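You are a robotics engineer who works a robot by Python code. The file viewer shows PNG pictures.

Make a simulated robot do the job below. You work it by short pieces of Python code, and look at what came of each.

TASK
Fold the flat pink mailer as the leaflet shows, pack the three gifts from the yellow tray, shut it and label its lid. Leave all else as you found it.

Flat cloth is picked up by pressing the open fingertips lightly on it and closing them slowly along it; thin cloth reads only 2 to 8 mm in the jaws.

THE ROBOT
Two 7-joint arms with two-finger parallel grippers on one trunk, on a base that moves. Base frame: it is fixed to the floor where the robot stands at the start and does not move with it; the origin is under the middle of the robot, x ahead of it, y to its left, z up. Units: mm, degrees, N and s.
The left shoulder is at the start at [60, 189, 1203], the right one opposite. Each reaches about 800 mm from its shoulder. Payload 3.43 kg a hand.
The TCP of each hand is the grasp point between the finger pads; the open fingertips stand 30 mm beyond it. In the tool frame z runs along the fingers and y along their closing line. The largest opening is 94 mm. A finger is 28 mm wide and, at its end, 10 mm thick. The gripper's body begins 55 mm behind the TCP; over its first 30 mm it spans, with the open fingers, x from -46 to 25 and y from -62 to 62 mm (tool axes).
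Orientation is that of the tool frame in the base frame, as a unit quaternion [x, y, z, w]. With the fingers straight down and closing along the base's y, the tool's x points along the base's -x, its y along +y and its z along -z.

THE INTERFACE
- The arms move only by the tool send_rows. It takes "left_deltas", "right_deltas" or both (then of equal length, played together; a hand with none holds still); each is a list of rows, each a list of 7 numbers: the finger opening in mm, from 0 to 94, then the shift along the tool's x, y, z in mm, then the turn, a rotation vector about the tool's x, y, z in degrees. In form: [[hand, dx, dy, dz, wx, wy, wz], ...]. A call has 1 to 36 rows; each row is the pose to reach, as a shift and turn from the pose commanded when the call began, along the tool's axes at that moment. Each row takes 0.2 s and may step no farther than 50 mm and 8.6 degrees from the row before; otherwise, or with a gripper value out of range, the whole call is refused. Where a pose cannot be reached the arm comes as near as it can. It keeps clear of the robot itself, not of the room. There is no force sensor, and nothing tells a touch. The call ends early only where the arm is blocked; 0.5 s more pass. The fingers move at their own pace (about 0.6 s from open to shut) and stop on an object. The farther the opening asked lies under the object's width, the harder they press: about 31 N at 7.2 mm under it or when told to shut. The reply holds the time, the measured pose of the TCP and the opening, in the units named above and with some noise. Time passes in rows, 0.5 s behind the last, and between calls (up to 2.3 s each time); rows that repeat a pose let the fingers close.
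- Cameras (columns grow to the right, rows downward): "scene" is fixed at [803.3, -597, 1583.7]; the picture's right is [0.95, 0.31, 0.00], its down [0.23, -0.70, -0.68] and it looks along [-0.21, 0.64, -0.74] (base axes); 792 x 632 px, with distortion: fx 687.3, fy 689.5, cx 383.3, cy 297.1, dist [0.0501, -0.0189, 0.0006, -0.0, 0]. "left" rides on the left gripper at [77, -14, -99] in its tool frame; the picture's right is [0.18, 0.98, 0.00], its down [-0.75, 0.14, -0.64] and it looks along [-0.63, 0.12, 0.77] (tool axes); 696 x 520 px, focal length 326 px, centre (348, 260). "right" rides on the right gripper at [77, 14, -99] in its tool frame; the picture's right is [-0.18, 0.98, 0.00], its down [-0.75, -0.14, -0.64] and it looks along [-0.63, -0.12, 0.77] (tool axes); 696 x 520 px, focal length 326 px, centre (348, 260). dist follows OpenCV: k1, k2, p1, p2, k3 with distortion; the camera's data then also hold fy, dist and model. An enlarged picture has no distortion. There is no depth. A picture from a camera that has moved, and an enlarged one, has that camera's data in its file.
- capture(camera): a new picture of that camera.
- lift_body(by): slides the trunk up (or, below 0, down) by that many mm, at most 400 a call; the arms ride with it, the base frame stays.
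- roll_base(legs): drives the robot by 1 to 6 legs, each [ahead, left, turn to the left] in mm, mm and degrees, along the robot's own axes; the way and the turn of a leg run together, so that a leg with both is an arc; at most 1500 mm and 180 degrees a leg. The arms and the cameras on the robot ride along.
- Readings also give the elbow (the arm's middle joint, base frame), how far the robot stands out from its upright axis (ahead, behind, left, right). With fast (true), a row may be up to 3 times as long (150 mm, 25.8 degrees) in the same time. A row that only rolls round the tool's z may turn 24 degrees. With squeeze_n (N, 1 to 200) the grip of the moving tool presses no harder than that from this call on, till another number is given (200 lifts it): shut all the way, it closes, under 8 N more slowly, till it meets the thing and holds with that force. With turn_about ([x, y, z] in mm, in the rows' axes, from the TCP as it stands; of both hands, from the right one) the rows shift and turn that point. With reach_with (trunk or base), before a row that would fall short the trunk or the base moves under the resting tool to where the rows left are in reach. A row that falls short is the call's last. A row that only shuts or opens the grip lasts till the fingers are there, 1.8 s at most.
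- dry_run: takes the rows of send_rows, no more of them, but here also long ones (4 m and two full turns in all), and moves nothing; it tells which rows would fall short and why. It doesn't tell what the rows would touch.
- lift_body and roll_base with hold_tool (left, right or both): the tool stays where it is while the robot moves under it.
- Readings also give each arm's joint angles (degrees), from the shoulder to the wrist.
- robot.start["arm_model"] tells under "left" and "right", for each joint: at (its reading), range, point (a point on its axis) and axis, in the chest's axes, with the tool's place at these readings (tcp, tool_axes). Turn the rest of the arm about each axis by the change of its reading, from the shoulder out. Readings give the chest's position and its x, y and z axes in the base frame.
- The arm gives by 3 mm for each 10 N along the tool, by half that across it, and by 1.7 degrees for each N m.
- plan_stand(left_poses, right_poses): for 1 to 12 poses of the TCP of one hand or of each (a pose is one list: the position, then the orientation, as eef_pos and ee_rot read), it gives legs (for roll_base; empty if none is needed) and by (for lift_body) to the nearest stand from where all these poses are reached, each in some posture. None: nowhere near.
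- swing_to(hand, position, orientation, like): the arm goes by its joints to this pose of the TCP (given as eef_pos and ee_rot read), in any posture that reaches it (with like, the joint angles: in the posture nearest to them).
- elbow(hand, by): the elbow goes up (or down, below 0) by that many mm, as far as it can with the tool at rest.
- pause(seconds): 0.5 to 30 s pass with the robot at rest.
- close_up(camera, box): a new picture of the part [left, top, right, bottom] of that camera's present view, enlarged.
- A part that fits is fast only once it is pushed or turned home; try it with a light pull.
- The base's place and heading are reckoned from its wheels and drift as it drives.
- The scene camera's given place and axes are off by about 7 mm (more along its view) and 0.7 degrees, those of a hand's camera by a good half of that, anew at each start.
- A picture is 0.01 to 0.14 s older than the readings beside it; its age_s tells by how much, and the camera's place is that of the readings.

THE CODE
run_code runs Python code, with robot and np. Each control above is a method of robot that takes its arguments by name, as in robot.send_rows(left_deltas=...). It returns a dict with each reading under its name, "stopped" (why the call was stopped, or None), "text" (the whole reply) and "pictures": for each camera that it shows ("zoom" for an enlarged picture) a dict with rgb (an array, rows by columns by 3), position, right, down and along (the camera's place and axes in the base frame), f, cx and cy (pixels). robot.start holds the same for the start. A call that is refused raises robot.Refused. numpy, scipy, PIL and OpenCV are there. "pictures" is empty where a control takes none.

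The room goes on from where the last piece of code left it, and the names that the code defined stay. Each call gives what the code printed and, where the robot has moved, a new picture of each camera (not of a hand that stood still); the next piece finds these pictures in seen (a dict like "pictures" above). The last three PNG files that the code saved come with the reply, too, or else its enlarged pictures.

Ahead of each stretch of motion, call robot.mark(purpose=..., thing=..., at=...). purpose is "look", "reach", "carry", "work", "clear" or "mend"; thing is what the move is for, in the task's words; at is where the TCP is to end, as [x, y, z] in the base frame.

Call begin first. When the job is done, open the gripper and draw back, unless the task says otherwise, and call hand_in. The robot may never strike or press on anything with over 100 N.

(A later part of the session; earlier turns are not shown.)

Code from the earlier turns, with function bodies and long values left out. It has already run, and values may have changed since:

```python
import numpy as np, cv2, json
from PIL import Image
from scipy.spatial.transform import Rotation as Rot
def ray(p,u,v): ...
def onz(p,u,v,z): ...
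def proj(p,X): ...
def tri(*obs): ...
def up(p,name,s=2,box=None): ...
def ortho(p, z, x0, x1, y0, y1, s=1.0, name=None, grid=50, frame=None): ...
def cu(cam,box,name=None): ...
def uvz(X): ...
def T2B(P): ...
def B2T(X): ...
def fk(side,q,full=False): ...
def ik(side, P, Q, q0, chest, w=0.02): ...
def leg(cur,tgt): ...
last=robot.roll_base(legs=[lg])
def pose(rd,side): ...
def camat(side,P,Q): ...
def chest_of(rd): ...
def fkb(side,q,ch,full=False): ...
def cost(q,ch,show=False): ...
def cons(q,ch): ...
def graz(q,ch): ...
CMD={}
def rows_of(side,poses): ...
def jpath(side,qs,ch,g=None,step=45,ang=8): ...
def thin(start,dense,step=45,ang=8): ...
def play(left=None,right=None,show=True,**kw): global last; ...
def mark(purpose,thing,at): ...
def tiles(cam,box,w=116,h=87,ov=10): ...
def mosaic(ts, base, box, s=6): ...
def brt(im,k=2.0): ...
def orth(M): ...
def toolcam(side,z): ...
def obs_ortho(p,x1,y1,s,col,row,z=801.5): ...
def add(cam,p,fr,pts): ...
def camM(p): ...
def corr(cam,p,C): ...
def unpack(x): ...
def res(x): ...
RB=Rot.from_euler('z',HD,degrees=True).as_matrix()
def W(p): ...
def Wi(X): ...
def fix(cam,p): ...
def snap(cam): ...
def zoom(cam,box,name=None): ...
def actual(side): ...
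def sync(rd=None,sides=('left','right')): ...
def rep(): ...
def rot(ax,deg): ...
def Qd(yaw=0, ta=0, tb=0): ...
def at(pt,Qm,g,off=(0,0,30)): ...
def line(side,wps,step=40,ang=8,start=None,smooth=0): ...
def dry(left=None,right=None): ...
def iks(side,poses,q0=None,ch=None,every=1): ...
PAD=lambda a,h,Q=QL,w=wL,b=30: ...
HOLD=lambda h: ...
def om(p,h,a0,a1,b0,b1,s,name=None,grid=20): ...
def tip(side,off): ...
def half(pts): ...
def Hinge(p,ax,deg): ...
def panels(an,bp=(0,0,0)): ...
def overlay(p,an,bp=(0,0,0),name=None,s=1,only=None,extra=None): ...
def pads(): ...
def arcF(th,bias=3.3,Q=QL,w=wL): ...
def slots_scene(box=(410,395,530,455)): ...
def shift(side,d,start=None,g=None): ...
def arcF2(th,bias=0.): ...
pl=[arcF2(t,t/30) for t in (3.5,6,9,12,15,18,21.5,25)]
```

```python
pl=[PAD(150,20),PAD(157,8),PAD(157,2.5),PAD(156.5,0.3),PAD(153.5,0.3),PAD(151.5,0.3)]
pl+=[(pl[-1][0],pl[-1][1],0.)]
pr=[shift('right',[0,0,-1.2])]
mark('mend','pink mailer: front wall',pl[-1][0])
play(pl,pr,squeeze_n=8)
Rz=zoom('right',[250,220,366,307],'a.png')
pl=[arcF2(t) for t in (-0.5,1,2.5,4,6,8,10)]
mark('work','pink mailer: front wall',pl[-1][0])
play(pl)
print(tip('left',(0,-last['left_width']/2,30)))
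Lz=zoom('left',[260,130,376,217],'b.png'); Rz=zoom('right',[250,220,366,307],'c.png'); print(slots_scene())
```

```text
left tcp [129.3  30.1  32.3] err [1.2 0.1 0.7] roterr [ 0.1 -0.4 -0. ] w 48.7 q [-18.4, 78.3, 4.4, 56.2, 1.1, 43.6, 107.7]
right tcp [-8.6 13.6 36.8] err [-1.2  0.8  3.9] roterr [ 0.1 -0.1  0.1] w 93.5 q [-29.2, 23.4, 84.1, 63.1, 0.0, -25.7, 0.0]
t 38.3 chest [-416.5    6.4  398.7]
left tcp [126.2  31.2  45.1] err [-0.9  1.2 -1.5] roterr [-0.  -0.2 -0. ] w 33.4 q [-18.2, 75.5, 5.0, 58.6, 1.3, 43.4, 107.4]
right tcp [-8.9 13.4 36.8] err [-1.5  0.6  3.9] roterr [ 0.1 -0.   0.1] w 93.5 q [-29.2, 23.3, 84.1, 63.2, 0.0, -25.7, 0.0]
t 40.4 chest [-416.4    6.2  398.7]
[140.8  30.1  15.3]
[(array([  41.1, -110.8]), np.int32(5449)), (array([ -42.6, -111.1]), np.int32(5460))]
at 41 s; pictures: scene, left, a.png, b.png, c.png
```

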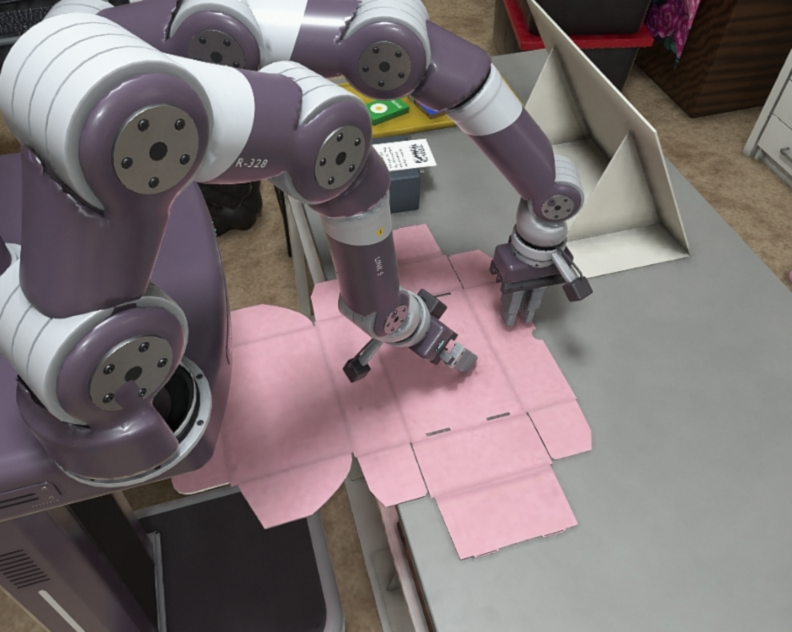

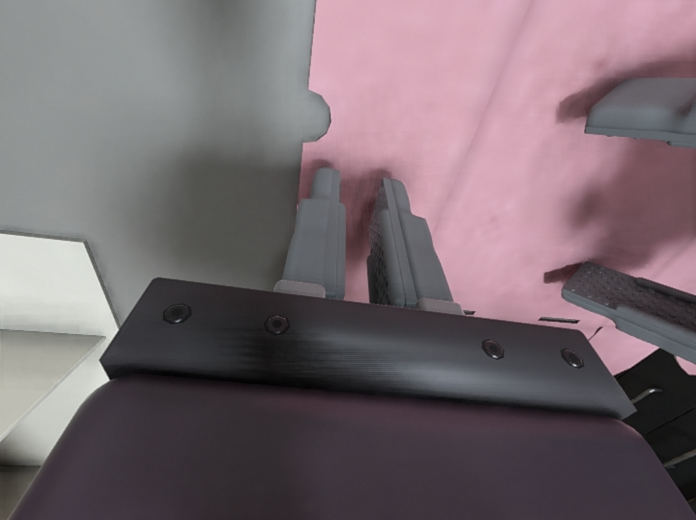

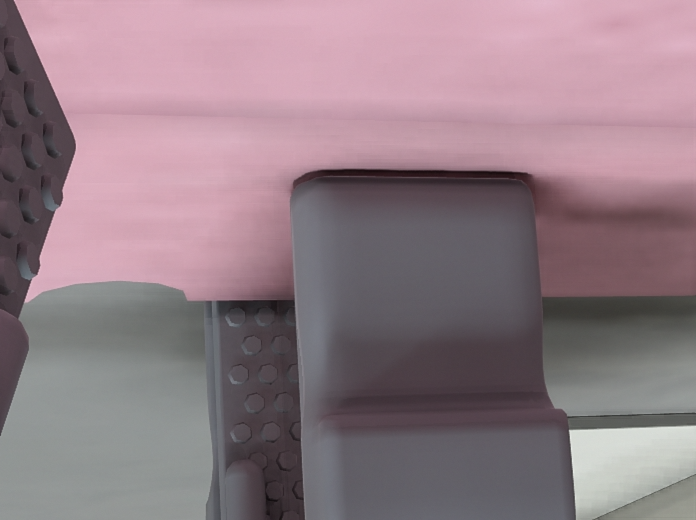

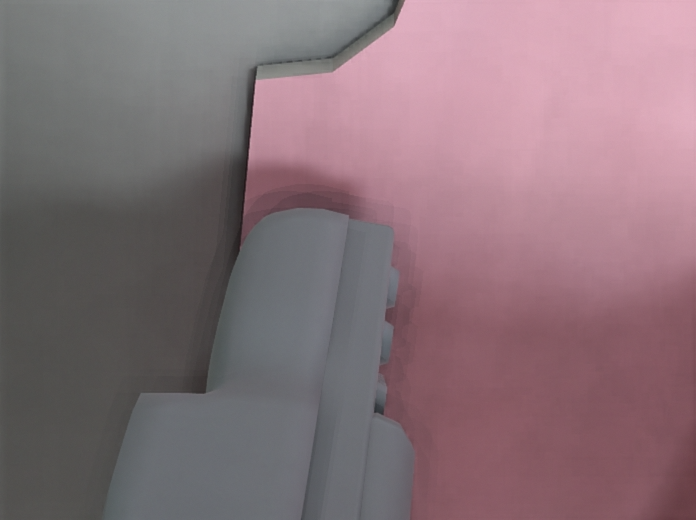

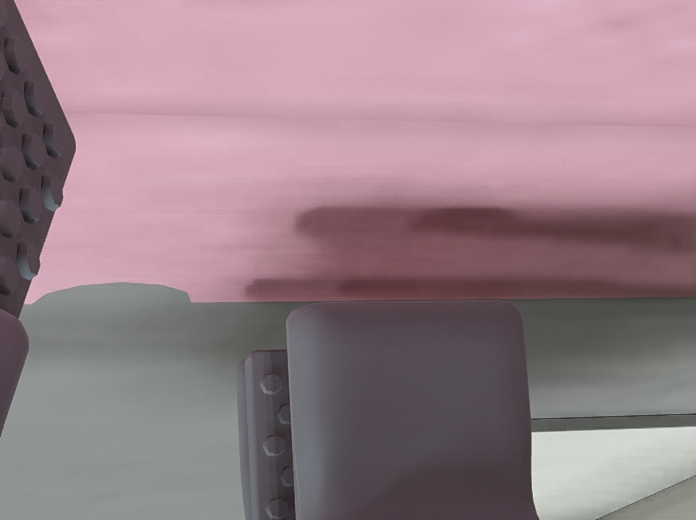

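```python
def strip(ims,name,cols=3,w=464):
    ims=[cv2.resize(i,(w,int(w*i.shape[0]/i.shape[1])),interpolation=cv2.INTER_AREA) for i in ims]
    while len(ims)%cols: ims.append(np.zeros_like(ims[0]))
    Image.fromarray(np.vstack([np.hstack(ims[i:i+cols]) for i in range(0,len(ims),cols)])).save(name)
imsR=[zoom('right',[250,235,366,322])['rgb']]; imsL=[]
pl=[PAD(154,14),PAD(157,11),PAD(157.5,7),PAD(157,3),PAD(156.5,0.3),PAD(153.5,0.3),PAD(151.5,0.3)]
pl+=[(pl[-1][0],pl[-1][1],0.)]
mark('mend','pink mailer: front wall',pl[-1][0])
play(pl,squeeze_n=5,show=False)
mark('work','pink mailer: front wall',arcF2(15)[0])
for seq in ([],[0,1.5,3],[4.5,6],[7.5,9],[10.5,12]):
    if seq: play([arcF2(t,t/15) for t in seq],show=False)
    P,Q=actual('left'); print(seq,last['left_width'],(P-CMD['left'][0])@RB,np.degrees(Rot.from_matrix(Q@CMD['left'][1].T).as_rotvec())@RB)
    imsR.append(zoom('right',[250,235,366,322])['rgb']); imsL.append(zoom('left',[260,130,376,217])['rgb'])
    if last['left_width']<42: break
strip(imsR,'a.png');strip(imsL,'b.png')
```

```text
[] 46.3 [1.  2.3 0.6] [-0.  -0.3 -0.1]
[0, 1.5, 3] 42.9 [ 2.3  1.1 -2.2] [-0.2 -1.   0.2]
[4.5, 6] 42.9 [ 2.8 -0.8 -2. ] [-0.1 -1.1  0. ]
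[7.5, 9] 42.8 [ 3.3 -0.1 -1.3] [-0.4 -1.1  0.1]
[10.5, 12] 29.3 [-1.7  2.1 -1.8] [-0.1 -0.   0.1]
at 54 s; pictures: scene, left, a.png, b.png
```

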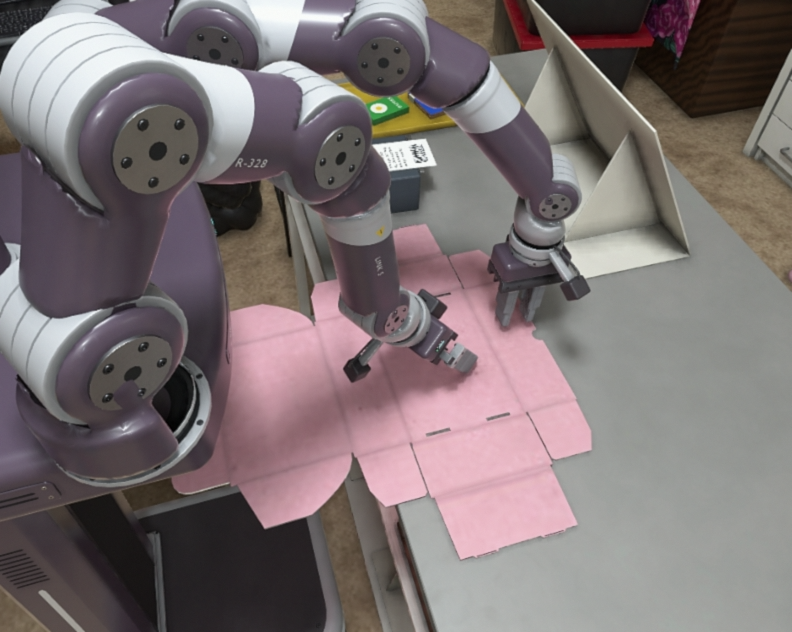

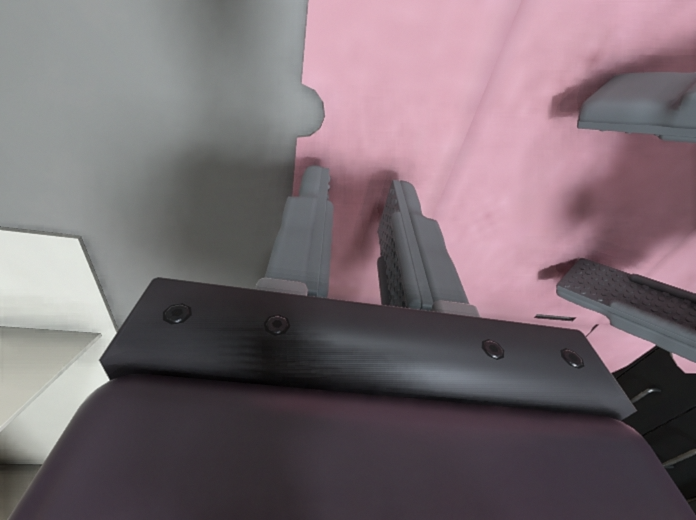

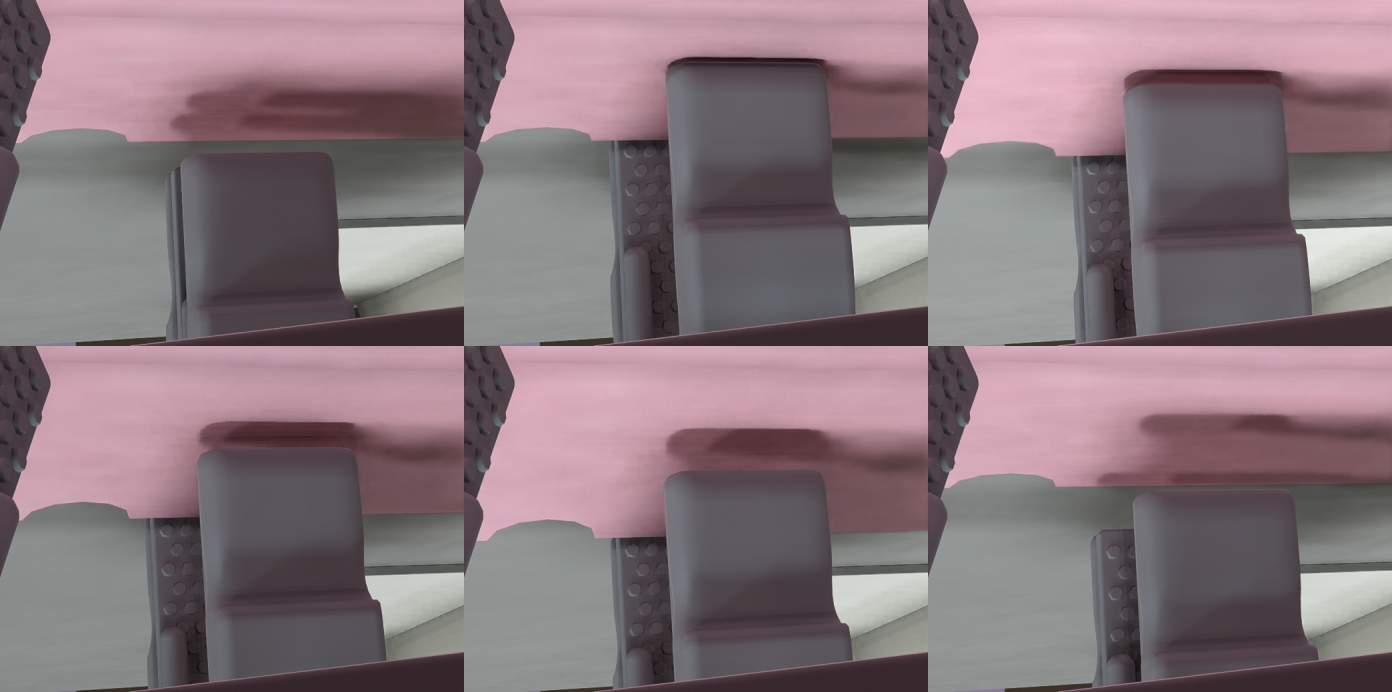

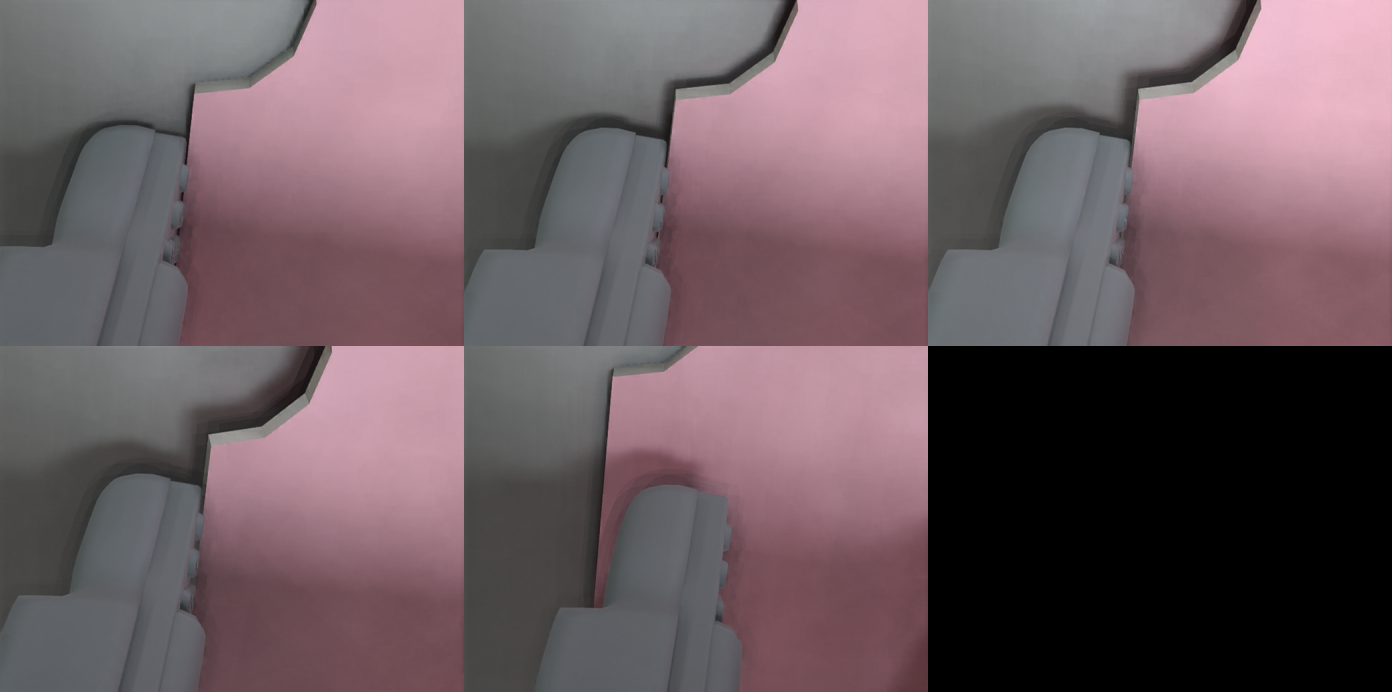

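```python
def clamp(h,tilt=0.):
    Qm=Qd(90); pt=np.array([-86.,25,h]); c=np.array([-120.5,25,0]); R=rot('b',-tilt)
    return at(c+R@(pt-c),R@Qm,94)
def PADc(a,h,psi,w,up=18,b=30,g=None): return at([a,b,h],Qd(90,psi),w if g is None else g,(0,-w/2,30-up))
pr=line('right',[shift('right',[-5,0,16]),clamp(14),clamp(5)],step=14,ang=7,smooth=8)+[clamp(2),clamp(-0.5)]
pl=line('left',[PADc(172,62,8,90)],step=8,ang=2)
iks('right',pr,every=4); iks('left',pl+[PADc(152,30,10,90)],every=10)
mark('mend','pink mailer: front wall',pr[-1][0])
play(pl,pr,squeeze_n=200)
print(tip('right',(0,47,30)),tip('right',(0,-47,30)),slots_scene())
```

```text
0 [-29.6  21.1  84.1  64.9   0.4 -24.9  -0.1] 0.0
4 [-29.9  22.   74.9  71.7 -22.1 -11.4  -0.5] 0.0
8 [-33.6  40.9  39.4  94.2 -47.8  -3.9   5.5] 0.0
12 [-37.4  70.1 -10.8 119.5   1.5   1.3 -54.2] 0.1
13 [-37.3  70.5 -10.7 119.2   2.5   1.1 -55.2] 0.0
0 [-18.1  75.9   4.   56.8   1.9  47.5 106.9] 0.0
3 [-17.6  81.7 -12.3  65.1   3.1  52.  105.6] 5.2
4 [-18.   85.4 -12.3  64.2   4.   52.  105.4] 1.2
left tcp [128.7  31.9  80.1] err [-0.4  1.9 -0. ] roterr [-0.3 -0.2  0.1] w 90.2 q [-17.5, 74.5, 2.6, 56.4, 3.3, 53.7, 105.6]
right tcp [-85.2  24.1  39.2] err [ 0.8 -0.9  9.7] roterr [ 0.9 -0.6 -1.5] w 93.5 q [-37.1, 62.6, 0.7, 115.8, -59.8, -0.2, 8.4]
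t 57.3 chest [-415.7    8.1  399.4]
[-131.9   25.8    8.8] [-37.9  23.3   9.7] [(array([  41. , -110.9]), np.int32(5454)), (array([ -42.7, -111.2]), np.int32(5474))]
at 57 s; pictures: scene, right, left, 214_zoom.png
```

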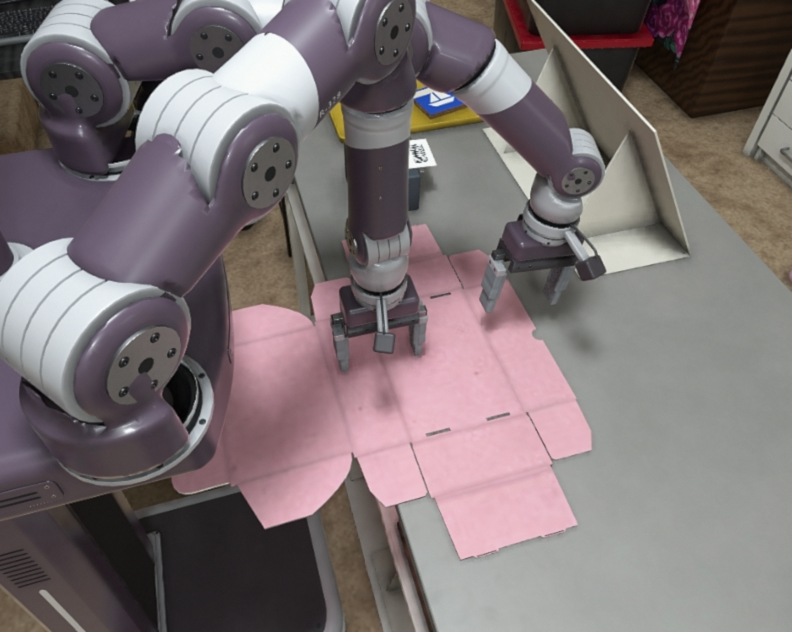

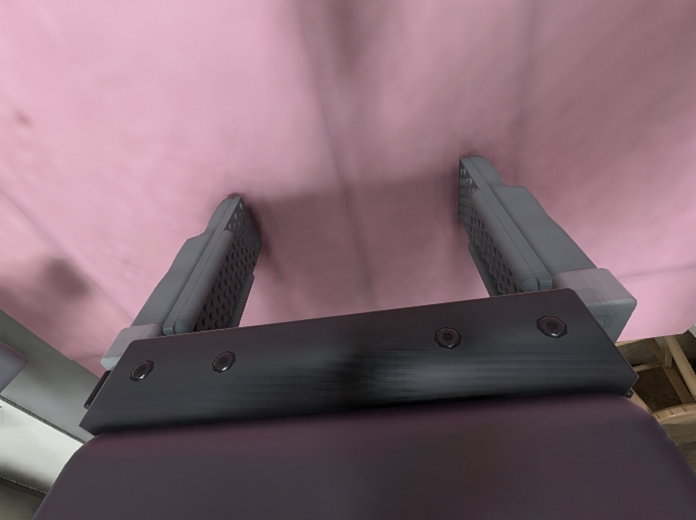

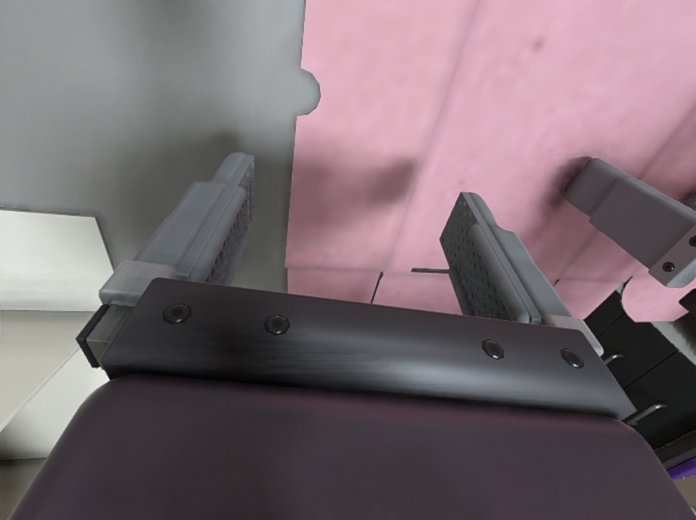

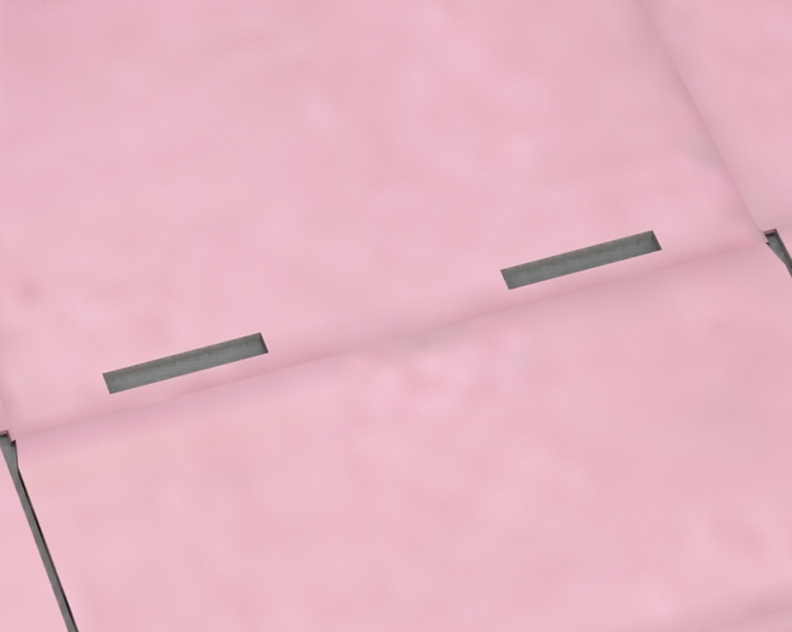

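```python
rep(); print(tip('right',(0,47,30)),tip('right',(0,-47,30))); print(last['text'])
overlay(snap('right'),{},bp=(-0.8,0.7,0),name='a.png',s=2,extra=pads()); overlay(zoom('scene',[310,270,460,390]),{},bp=(-0.8,0.7,0),name='b.png',extra=pads()); zoom('left',[540,120,696,260],'c.png');
```

```text
left tcp [128.7  31.9  80.1] err [-0.4  1.9 -0. ] roterr [-0.3 -0.2  0.1] w 90.2 q [-17.5, 74.5, 2.6, 56.4, 3.3, 53.7, 105.6]
right tcp [-85.2  24.1  39.2] err [ 0.8 -0.9  9.7] roterr [ 0.9 -0.6 -1.5] w 93.5 q [-37.1, 62.6, 0.7, 115.8, -59.8, -0.2, 8.4]
t 57.3 chest [-415.7    8.1  399.4]
[-131.9   25.8    8.8] [-37.9  23.3   9.7]
time: 57.3
left_eef_pos: [782.4, 109.4, 877.2]
left_ee_rot: [0.887, -0.456, -0.028, 0.062]
left_width: 90.2
left_joint angles: [-17.5, 74.5, 2.6, 56.4, 3.3, 53.7, 105.6]
left_elbow: [592.7, 56.1, 1245.4]
right_eef_pos: [613.8, -20.4, 837.8]
right_ee_rot: [0.882, -0.471, -0.004, -0.008]
right_width: 93.5
right_joint angles: [-37.1, 62.6, 0.7, 115.8, -59.8, -0.2, 8.4]
right_elbow: [597.5, -60.7, 1310.1]
right hand out of reach, approached as far as the arm can: row 12 (row 12: the arm would meet the other arm; short by 5.0 mm and 2.0 degrees)
left joints allow a turn about the tool's z of: [270.0, -60.0]
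right joints allow a turn about the tool's z of: [100.0, -280.0]
trunk travel left (down, up): [-772.0, 218.0]
robot x, y, heading: [352.5, -230.0, 35.3]
stands out: [623.0, 251.0, 271.0, 280.0]
chest position: [353.0, -225.1, 1199.1]
chest axes: [[0.8163, 0.5776, -0.0023], [-0.5776, 0.8163, -0.0003], [0.0017, 0.0016, 1.0]]
at 57 s; pictures: a.png, b.png, c.png
```

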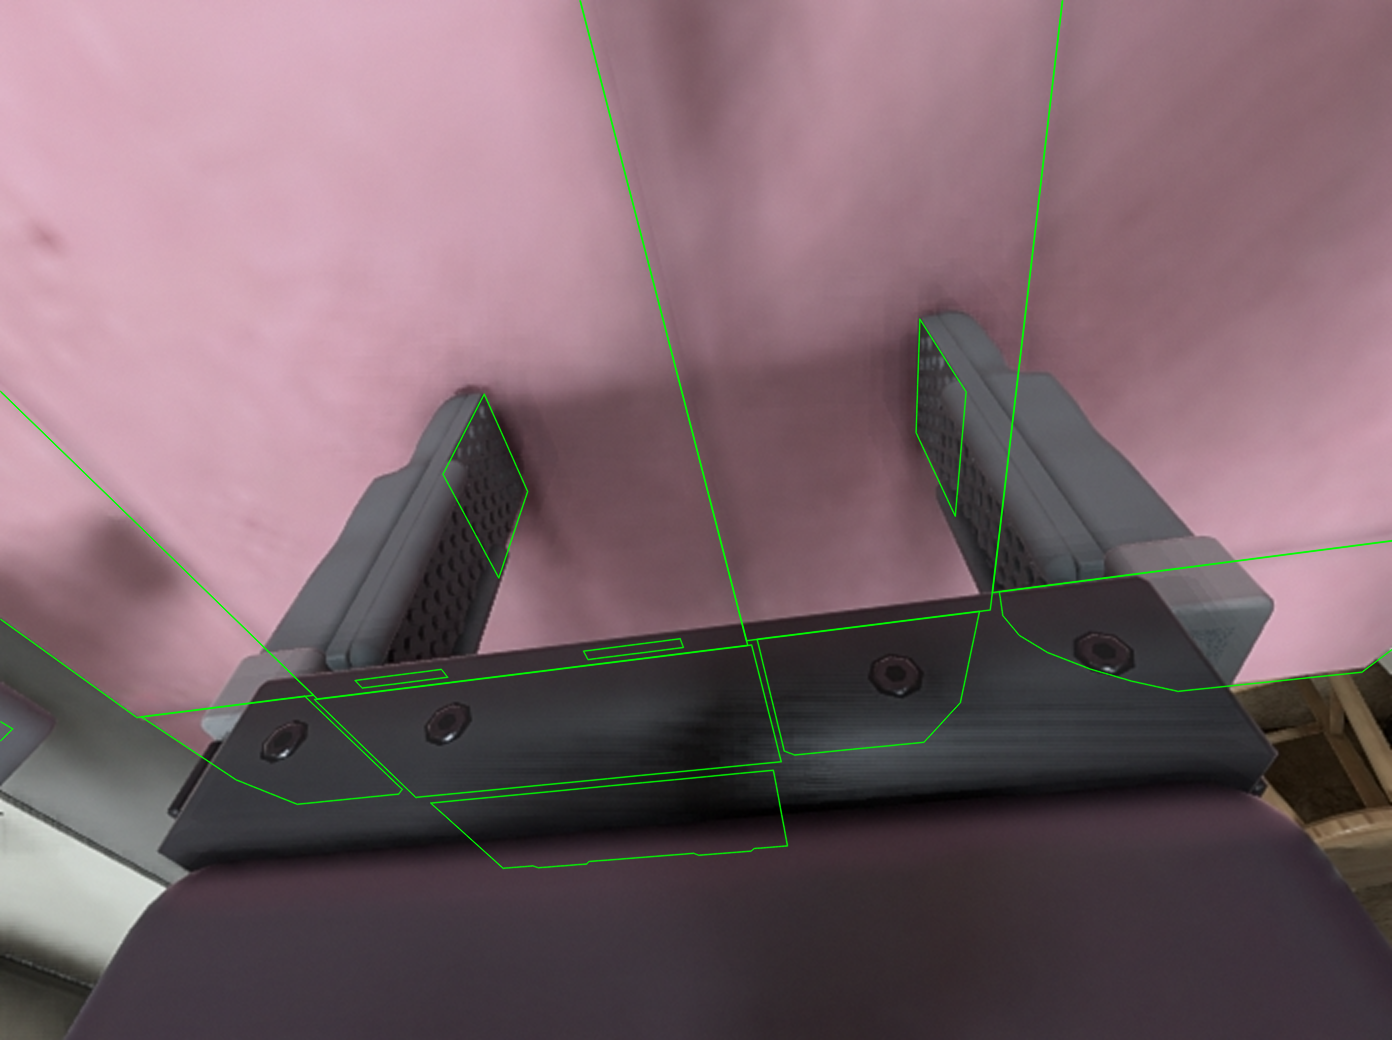

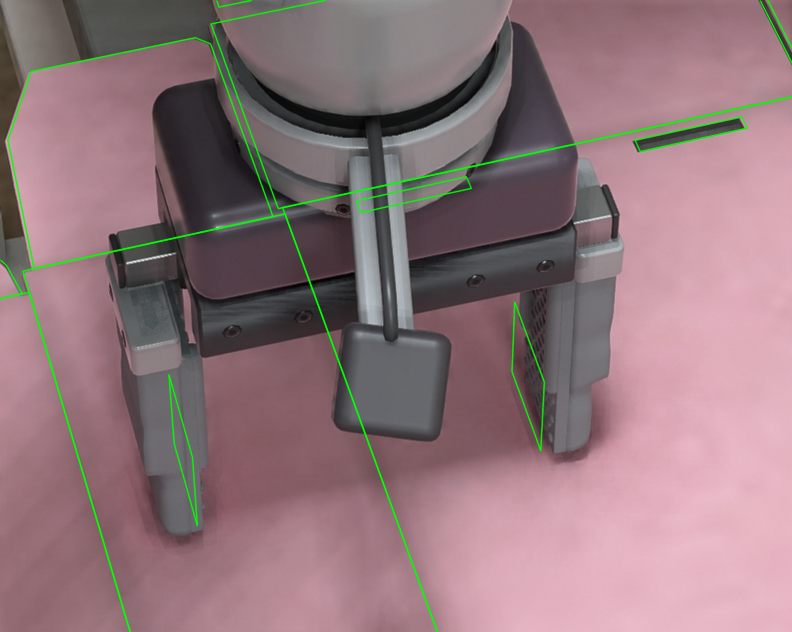

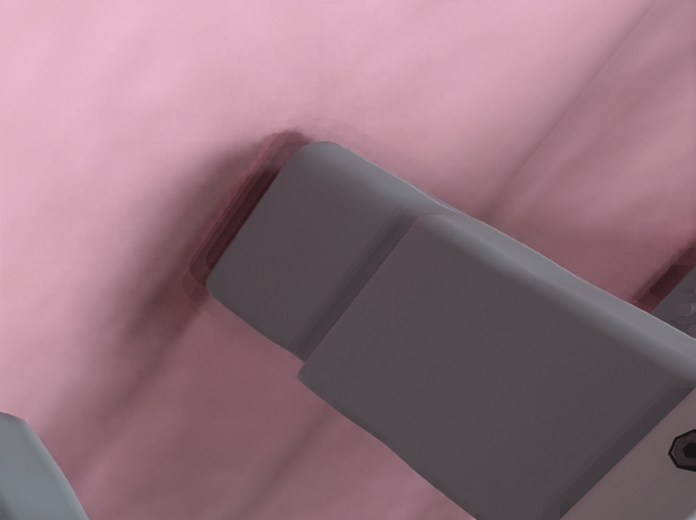

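```python
def play(left=None,right=None,show=True,**kw):
    global last
    n=max(len(left or []),len(right or []))
    seq={s:(list(p)+[p[-1]]*(n-len(p))) for s,p in (('left',left),('right',right)) if p}
    for i in range(0,n,36):
        args={s+'_deltas':rows_of(s,p[i:i+36]) for s,p in seq.items()}
        last=robot.send_rows(**args,**kw)
        for s,p in seq.items(): CMD[s]=list(p[i:i+36][-1])
        odd=[l for l in last['text'].split('\n') if 'out of reach' in l or 'short' in l or 'stopped' in l]
        if last['stopped'] or odd:
            print('!!!!',last['stopped'],odd); 
            sync(last,('left','right') if last['stopped'] else tuple(seq)); rep(); return False
    if show: rep()
    return True
sync(sides=('right',))
def clamp(h,tilt=0.):
    Qm=Qd(90,0,-20); pt=np.array([-89.,5,h]); c=np.array([-123.5,5,3]); R=rot('b',-tilt)
    return at(c+R@(pt-c),R@Qm,94,(13.7,0,30))
pr=line('right',[clamp(10)],step=14,ang=5)+[clamp(5),clamp(1.5)]
iks('right',pr,every=4); dry(None,pr+[clamp(1.5,7)])
```

```text
0 [-33.9  54.5  15.4 110.1 -52.2  -5.6  -2.9] 0.0
4 [-23.9  52.6  22.9 110.7 -53.  -23.1 -14.2] 0.0
5 [-23.9  53.1  23.1 110.1 -52.6 -23.2 -14.6] 0.0
7 rows: every row is in reach
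at 57 s; pictures: scene
```

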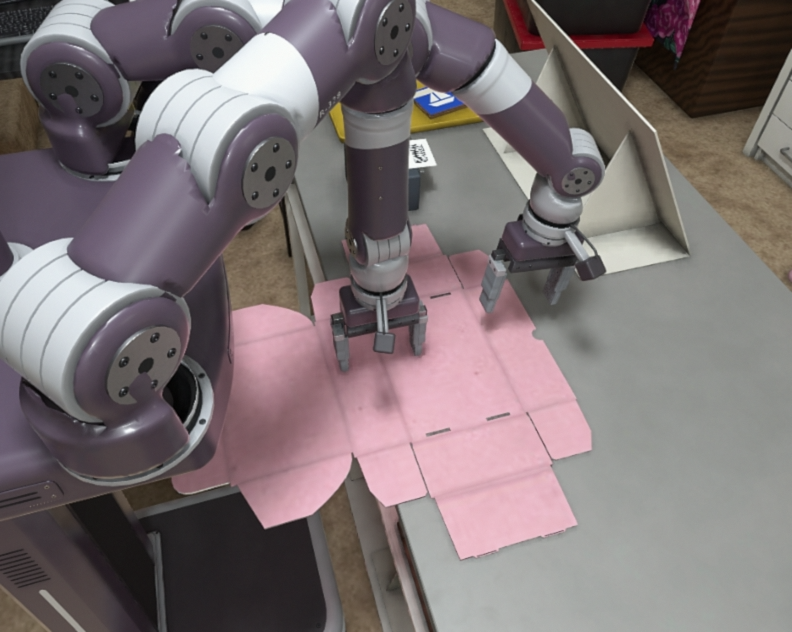

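```python
mark('mend','pink mailer: front wall',pr[-1][0])
play(None,pr)
print(tip('right',(13.7,47,30)),tip('right',(13.7,-47,30)))
overlay(zoom('scene',[310,290,460,410]),{},bp=(-0.8,0.7,0),name='b.png',extra=pads()); zoom('left',[540,100,696,240],'c.png');
```

```text
left tcp [127.4  31.9  79.8] err [-1.8  1.9 -0.4] roterr [-0.4 -0.3  0.1] w 90.2 q [-17.5, 74.5, 2.7, 56.4, 3.3, 53.7, 105.6]
right tcp [-88.1   7.9  38.6] err [0.9 0.3 4.2] roterr [ 0.1 -0.1  0.2] w 93.5 q [-24.2, 50.7, 26.6, 108.1, -53.8, -22.8, -13.1]
t 58.7 chest [-415.6    5.7  399.2]
[-135.     5.2    5.6] [-41.    5.5   5.7]
at 59 s; pictures: scene, right, b.png, c.png
```

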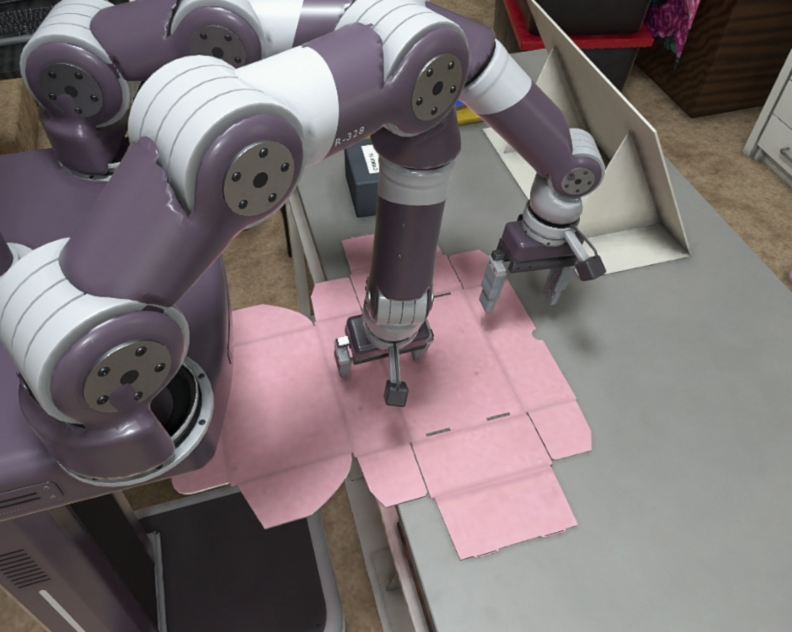

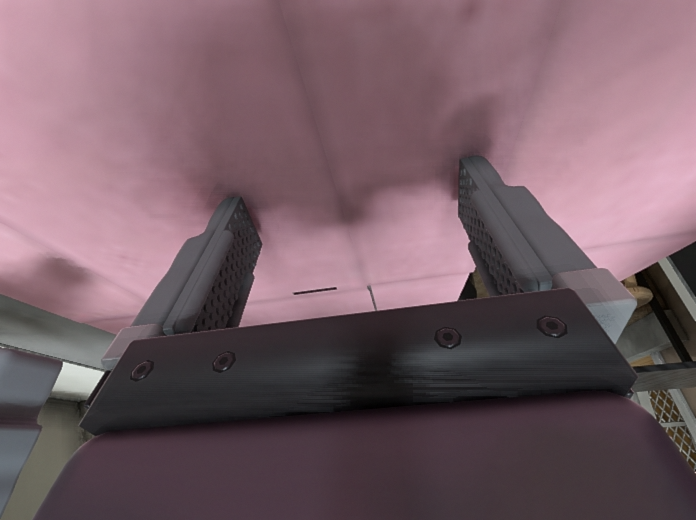

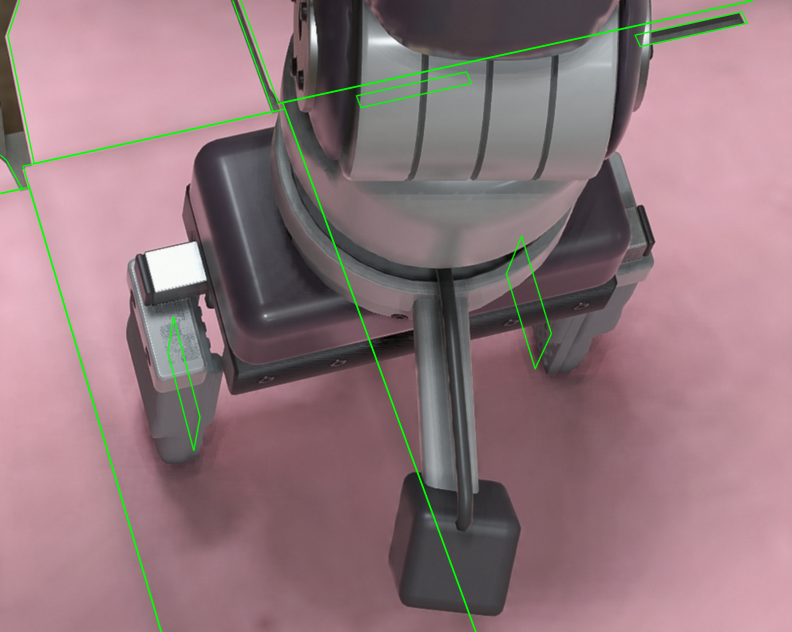

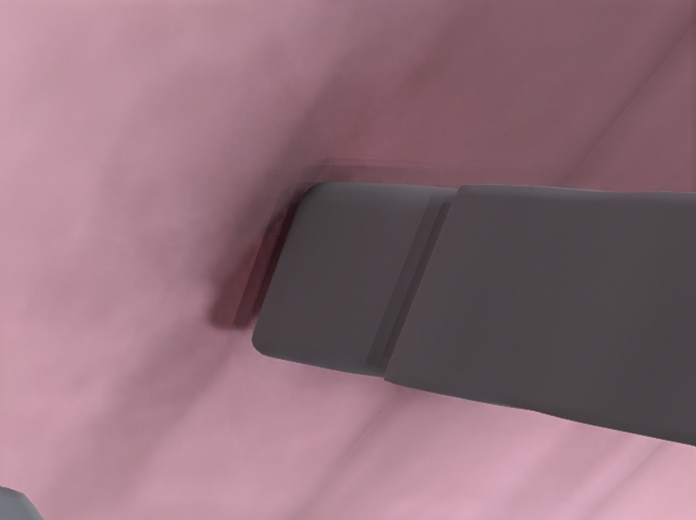

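```python
pr=[clamp(1.8,t) for t in (1,2.5,4,5.5,7,7.5)]
pl=line('left',[PADc(163,50,8,90),PADc(159,38,8,90)],step=5)
print(len(pl)); mark('work','pink mailer: front wall',pl[-1][0])
play(pl,pr)
print(tip('left',(0,-45,30)))
```

```text
6
left tcp [115.8  30.3  54.8] err [-0.3  0.3 -1.4] roterr [-0.3 -0.2  0.1] w 90.2 q [-18.0, 75.3, 4.5, 57.6, 3.6, 49.8, 105.7]
right tcp [-93.8   6.9  40.7] err [-0.4 -0.7  1.8] roterr [ 0.2  0.4 -0.2] w 93.5 q [-26.4, 43.9, 37.5, 106.7, -33.5, -27.7, -32.3]
t 60.3 chest [-415.8    6.1  398.9]
[156.3  30.1  19. ]
at 60 s; pictures: scene, right, left
```

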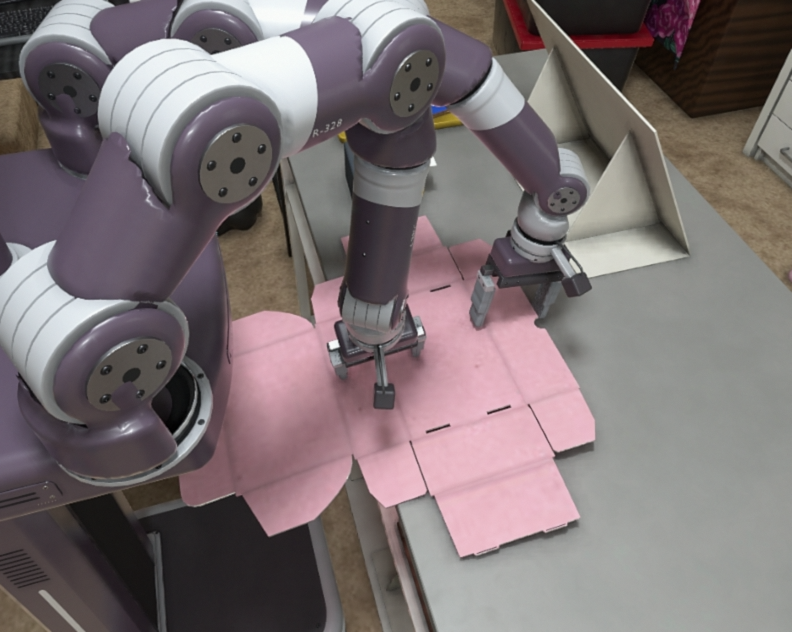

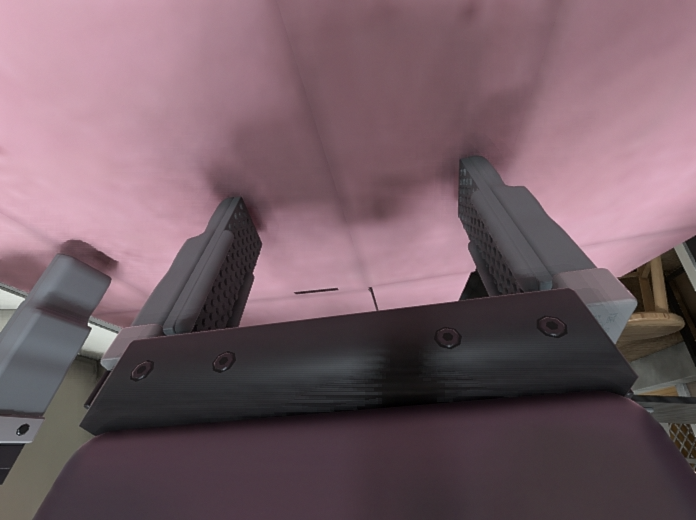

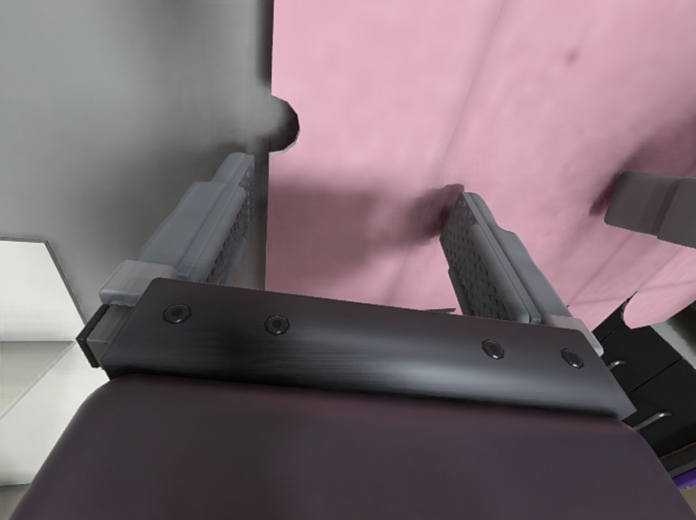

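```python
Sz=zoom('scene',[480,290,612,470],'a.png'); Lz=zoom('left',[200,70,374,200],'b.png')
def onplane(p,u,v,ax,val):
    o,d=ray(p,u,v); o=Wi(o); d=d@RB; i='abh'.index(ax); return o+d*(val-o[i])/d[i]
Sc=snap('scene')
print(onplane(Lz,(272-200)*4,(96-70)*4,'b',-10.3),onplane(Lz,(269-200)*4,(152-70)*4,'b',11.7))
overlay(Sc,{},bp=(-0.8,0.7,0),name='c.png',s=2);
```

```text
[149.7 -10.3  31.3] [150.3  11.7  25.2]
at 60 s; pictures: a.png, b.png, c.png
```

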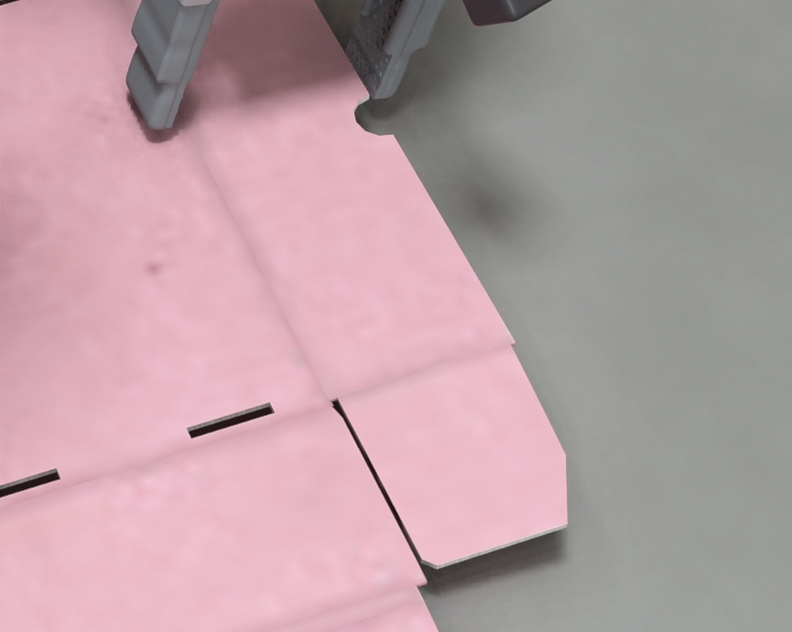

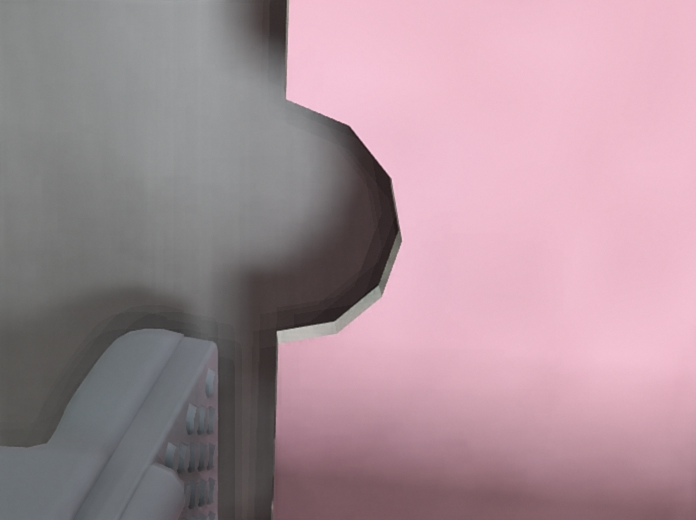

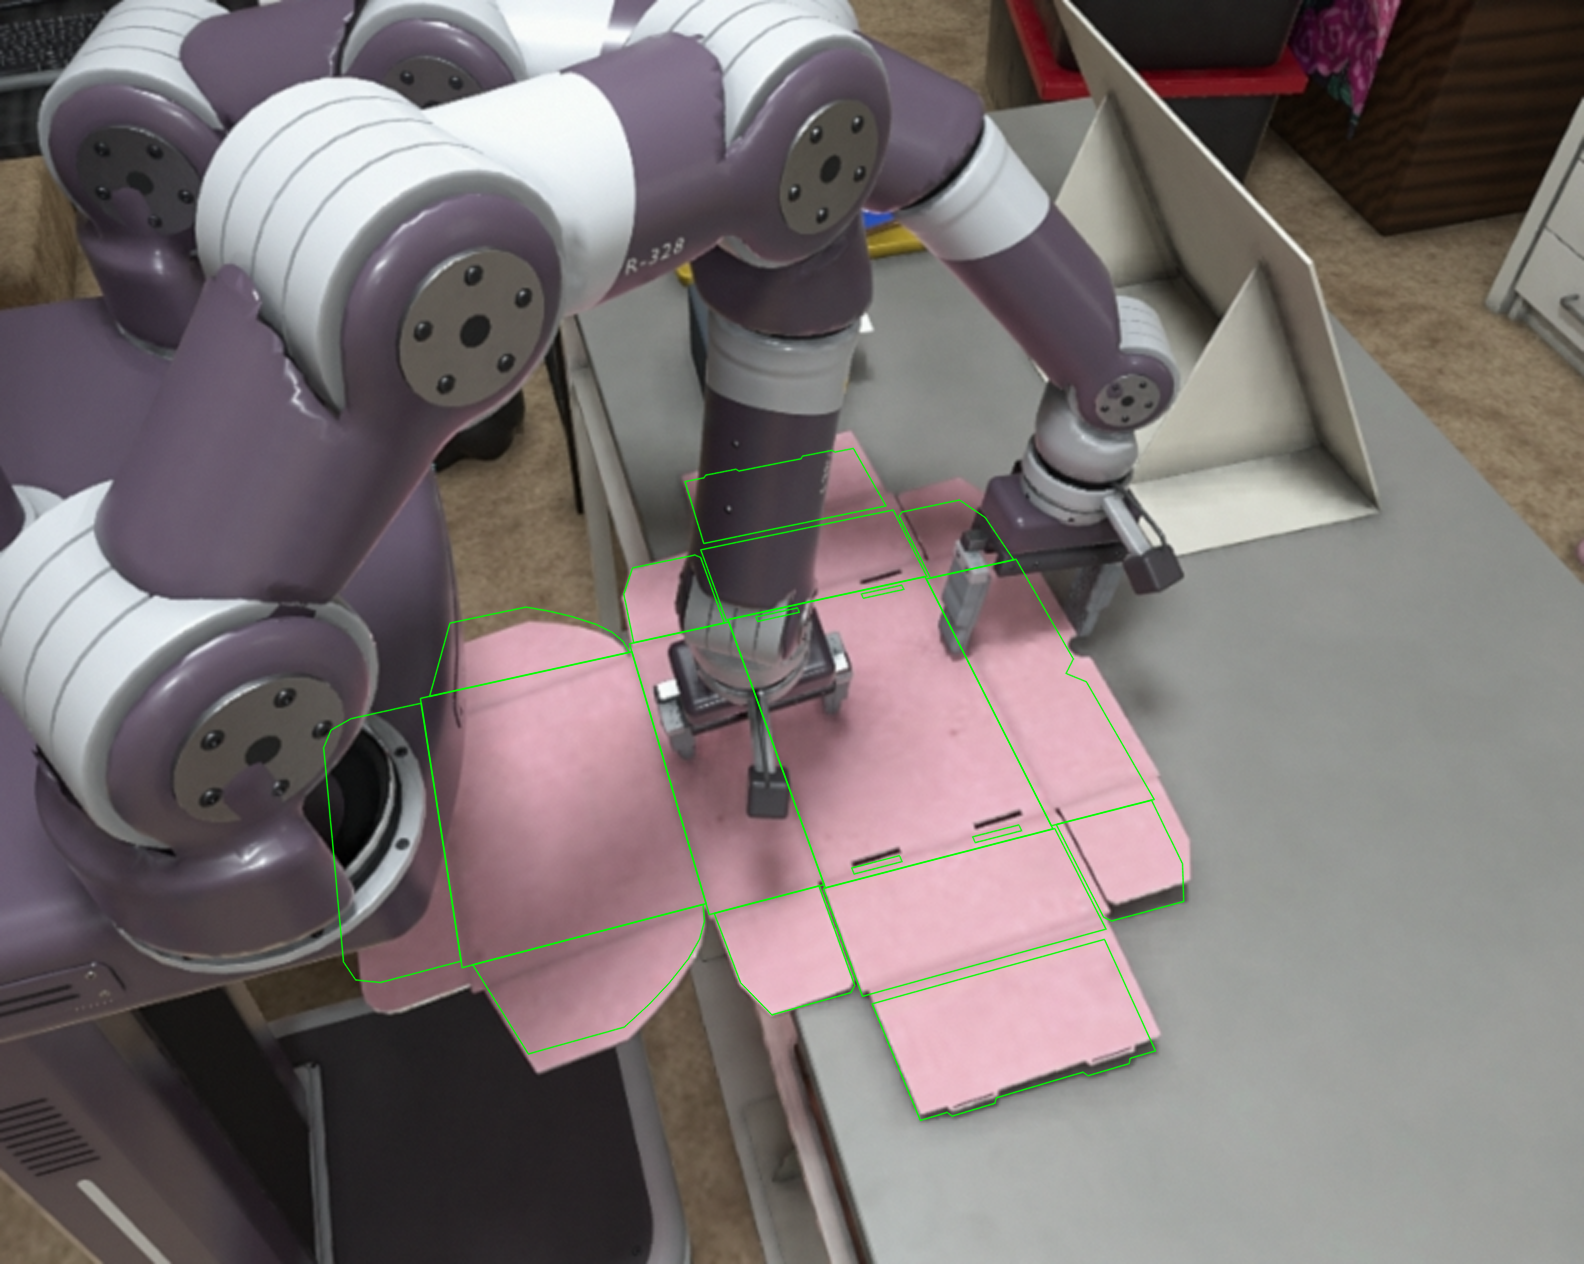

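```python
print('wall corner',onplane(Sz,515,344,'b',-114.8),'notch',onplane(Sz,394,136,'b',-10.3))
print('slit end',onplane(Sz,333,401,'b',-114.8),'slot',onplane(Sz,231,420,'b',-111))
print('back slot',onplane(Sc,876/2,856/2,'b',-111),'lid corner',onplane(Sc,474/2,991/2,'b',-108.8),'dust',onplane(Sc,539/2,1073/2,'b',-173))
X,e=tri((Sz,394,136),(Lz,286,99)); print(Wi(X),e)
```

```text
wall corner [ 151.4 -114.8   27.5] notch [151.6 -10.3  27.5]
slit end [  78.8 -114.8   20.1] slot [  40.  -111.    18.5]
back slot [ -43.3 -111.    11.2] lid corner [-306.3 -108.8  -29.1] dust [-276.3 -173.   -26.7]
[150.5 -10.6  28.9] [0.8 0.8]
at 60 s; pictures: none, as the robot has not moved
```

```python
pr=[clamp(1.0,8.2),clamp(0.5,9)]
pl=[PADc(156,35,8,90),PADc(153.5,33,8,90),PADc(152,33,8,90),PADc(152,33,8,90,g=0)]
mark('work','pink mailer: front wall',pl[-1][0])
ok=play(pl,pr,squeeze_n=3)
ims=[zoom('left',[200,70,374,200])['rgb']]
if ok and last['left_width']>75:
    ts_=(7.5,6,4.5,3,1.5,0,-0.6)
    pr=[clamp(1.7-1.2*max(t,0)/9,t) for t in ts_]
    pl=[PADc(152-4.5*(1-max(t,0)/9)**1.5,33,8,90,g=0) for t in ts_]
    play(pl,pr); ims.append(zoom('left',[200,70,374,200])['rgb'])
strip(ims,'a.png',2,696)
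```

```text
left tcp [110.5  31.5  51.8] err [1.4 1.5 0.6] roterr [-0.3 -0.6  0.2] w 81.6 q [-18.1, 74.1, 5.7, 59.6, 3.6, 47.4, 105.8]
right tcp [-94.1   7.   41.8] err [ 0.1 -0.6  3.4] roterr [ 0.1  0.7 -0.3] w 93.5 q [-27.0, 43.0, 39.0, 106.7, -30.3, -28.8, -35.0]
t 66.2 chest [-415.3    5.9  399. ]
left tcp [107.3  31.   50.5] err [ 2.7  1.  -0.6] roterr [-0.3 -0.6  0.1] w 81.8 q [-18.3, 73.6, 6.1, 60.4, 3.5, 46.7, 106.1]
right tcp [-88.1   7.   38.7] err [ 0.6 -0.6  4.5] roterr [ 0.1 -0.8 -0.1] w 92.8 q [-24.0, 50.0, 27.1, 108.2, -53.7, -22.8, -13.2]
t 68.0 chest [-415.5    6.2  399. ]
at 68 s; pictures: scene, right, left, a.png
```

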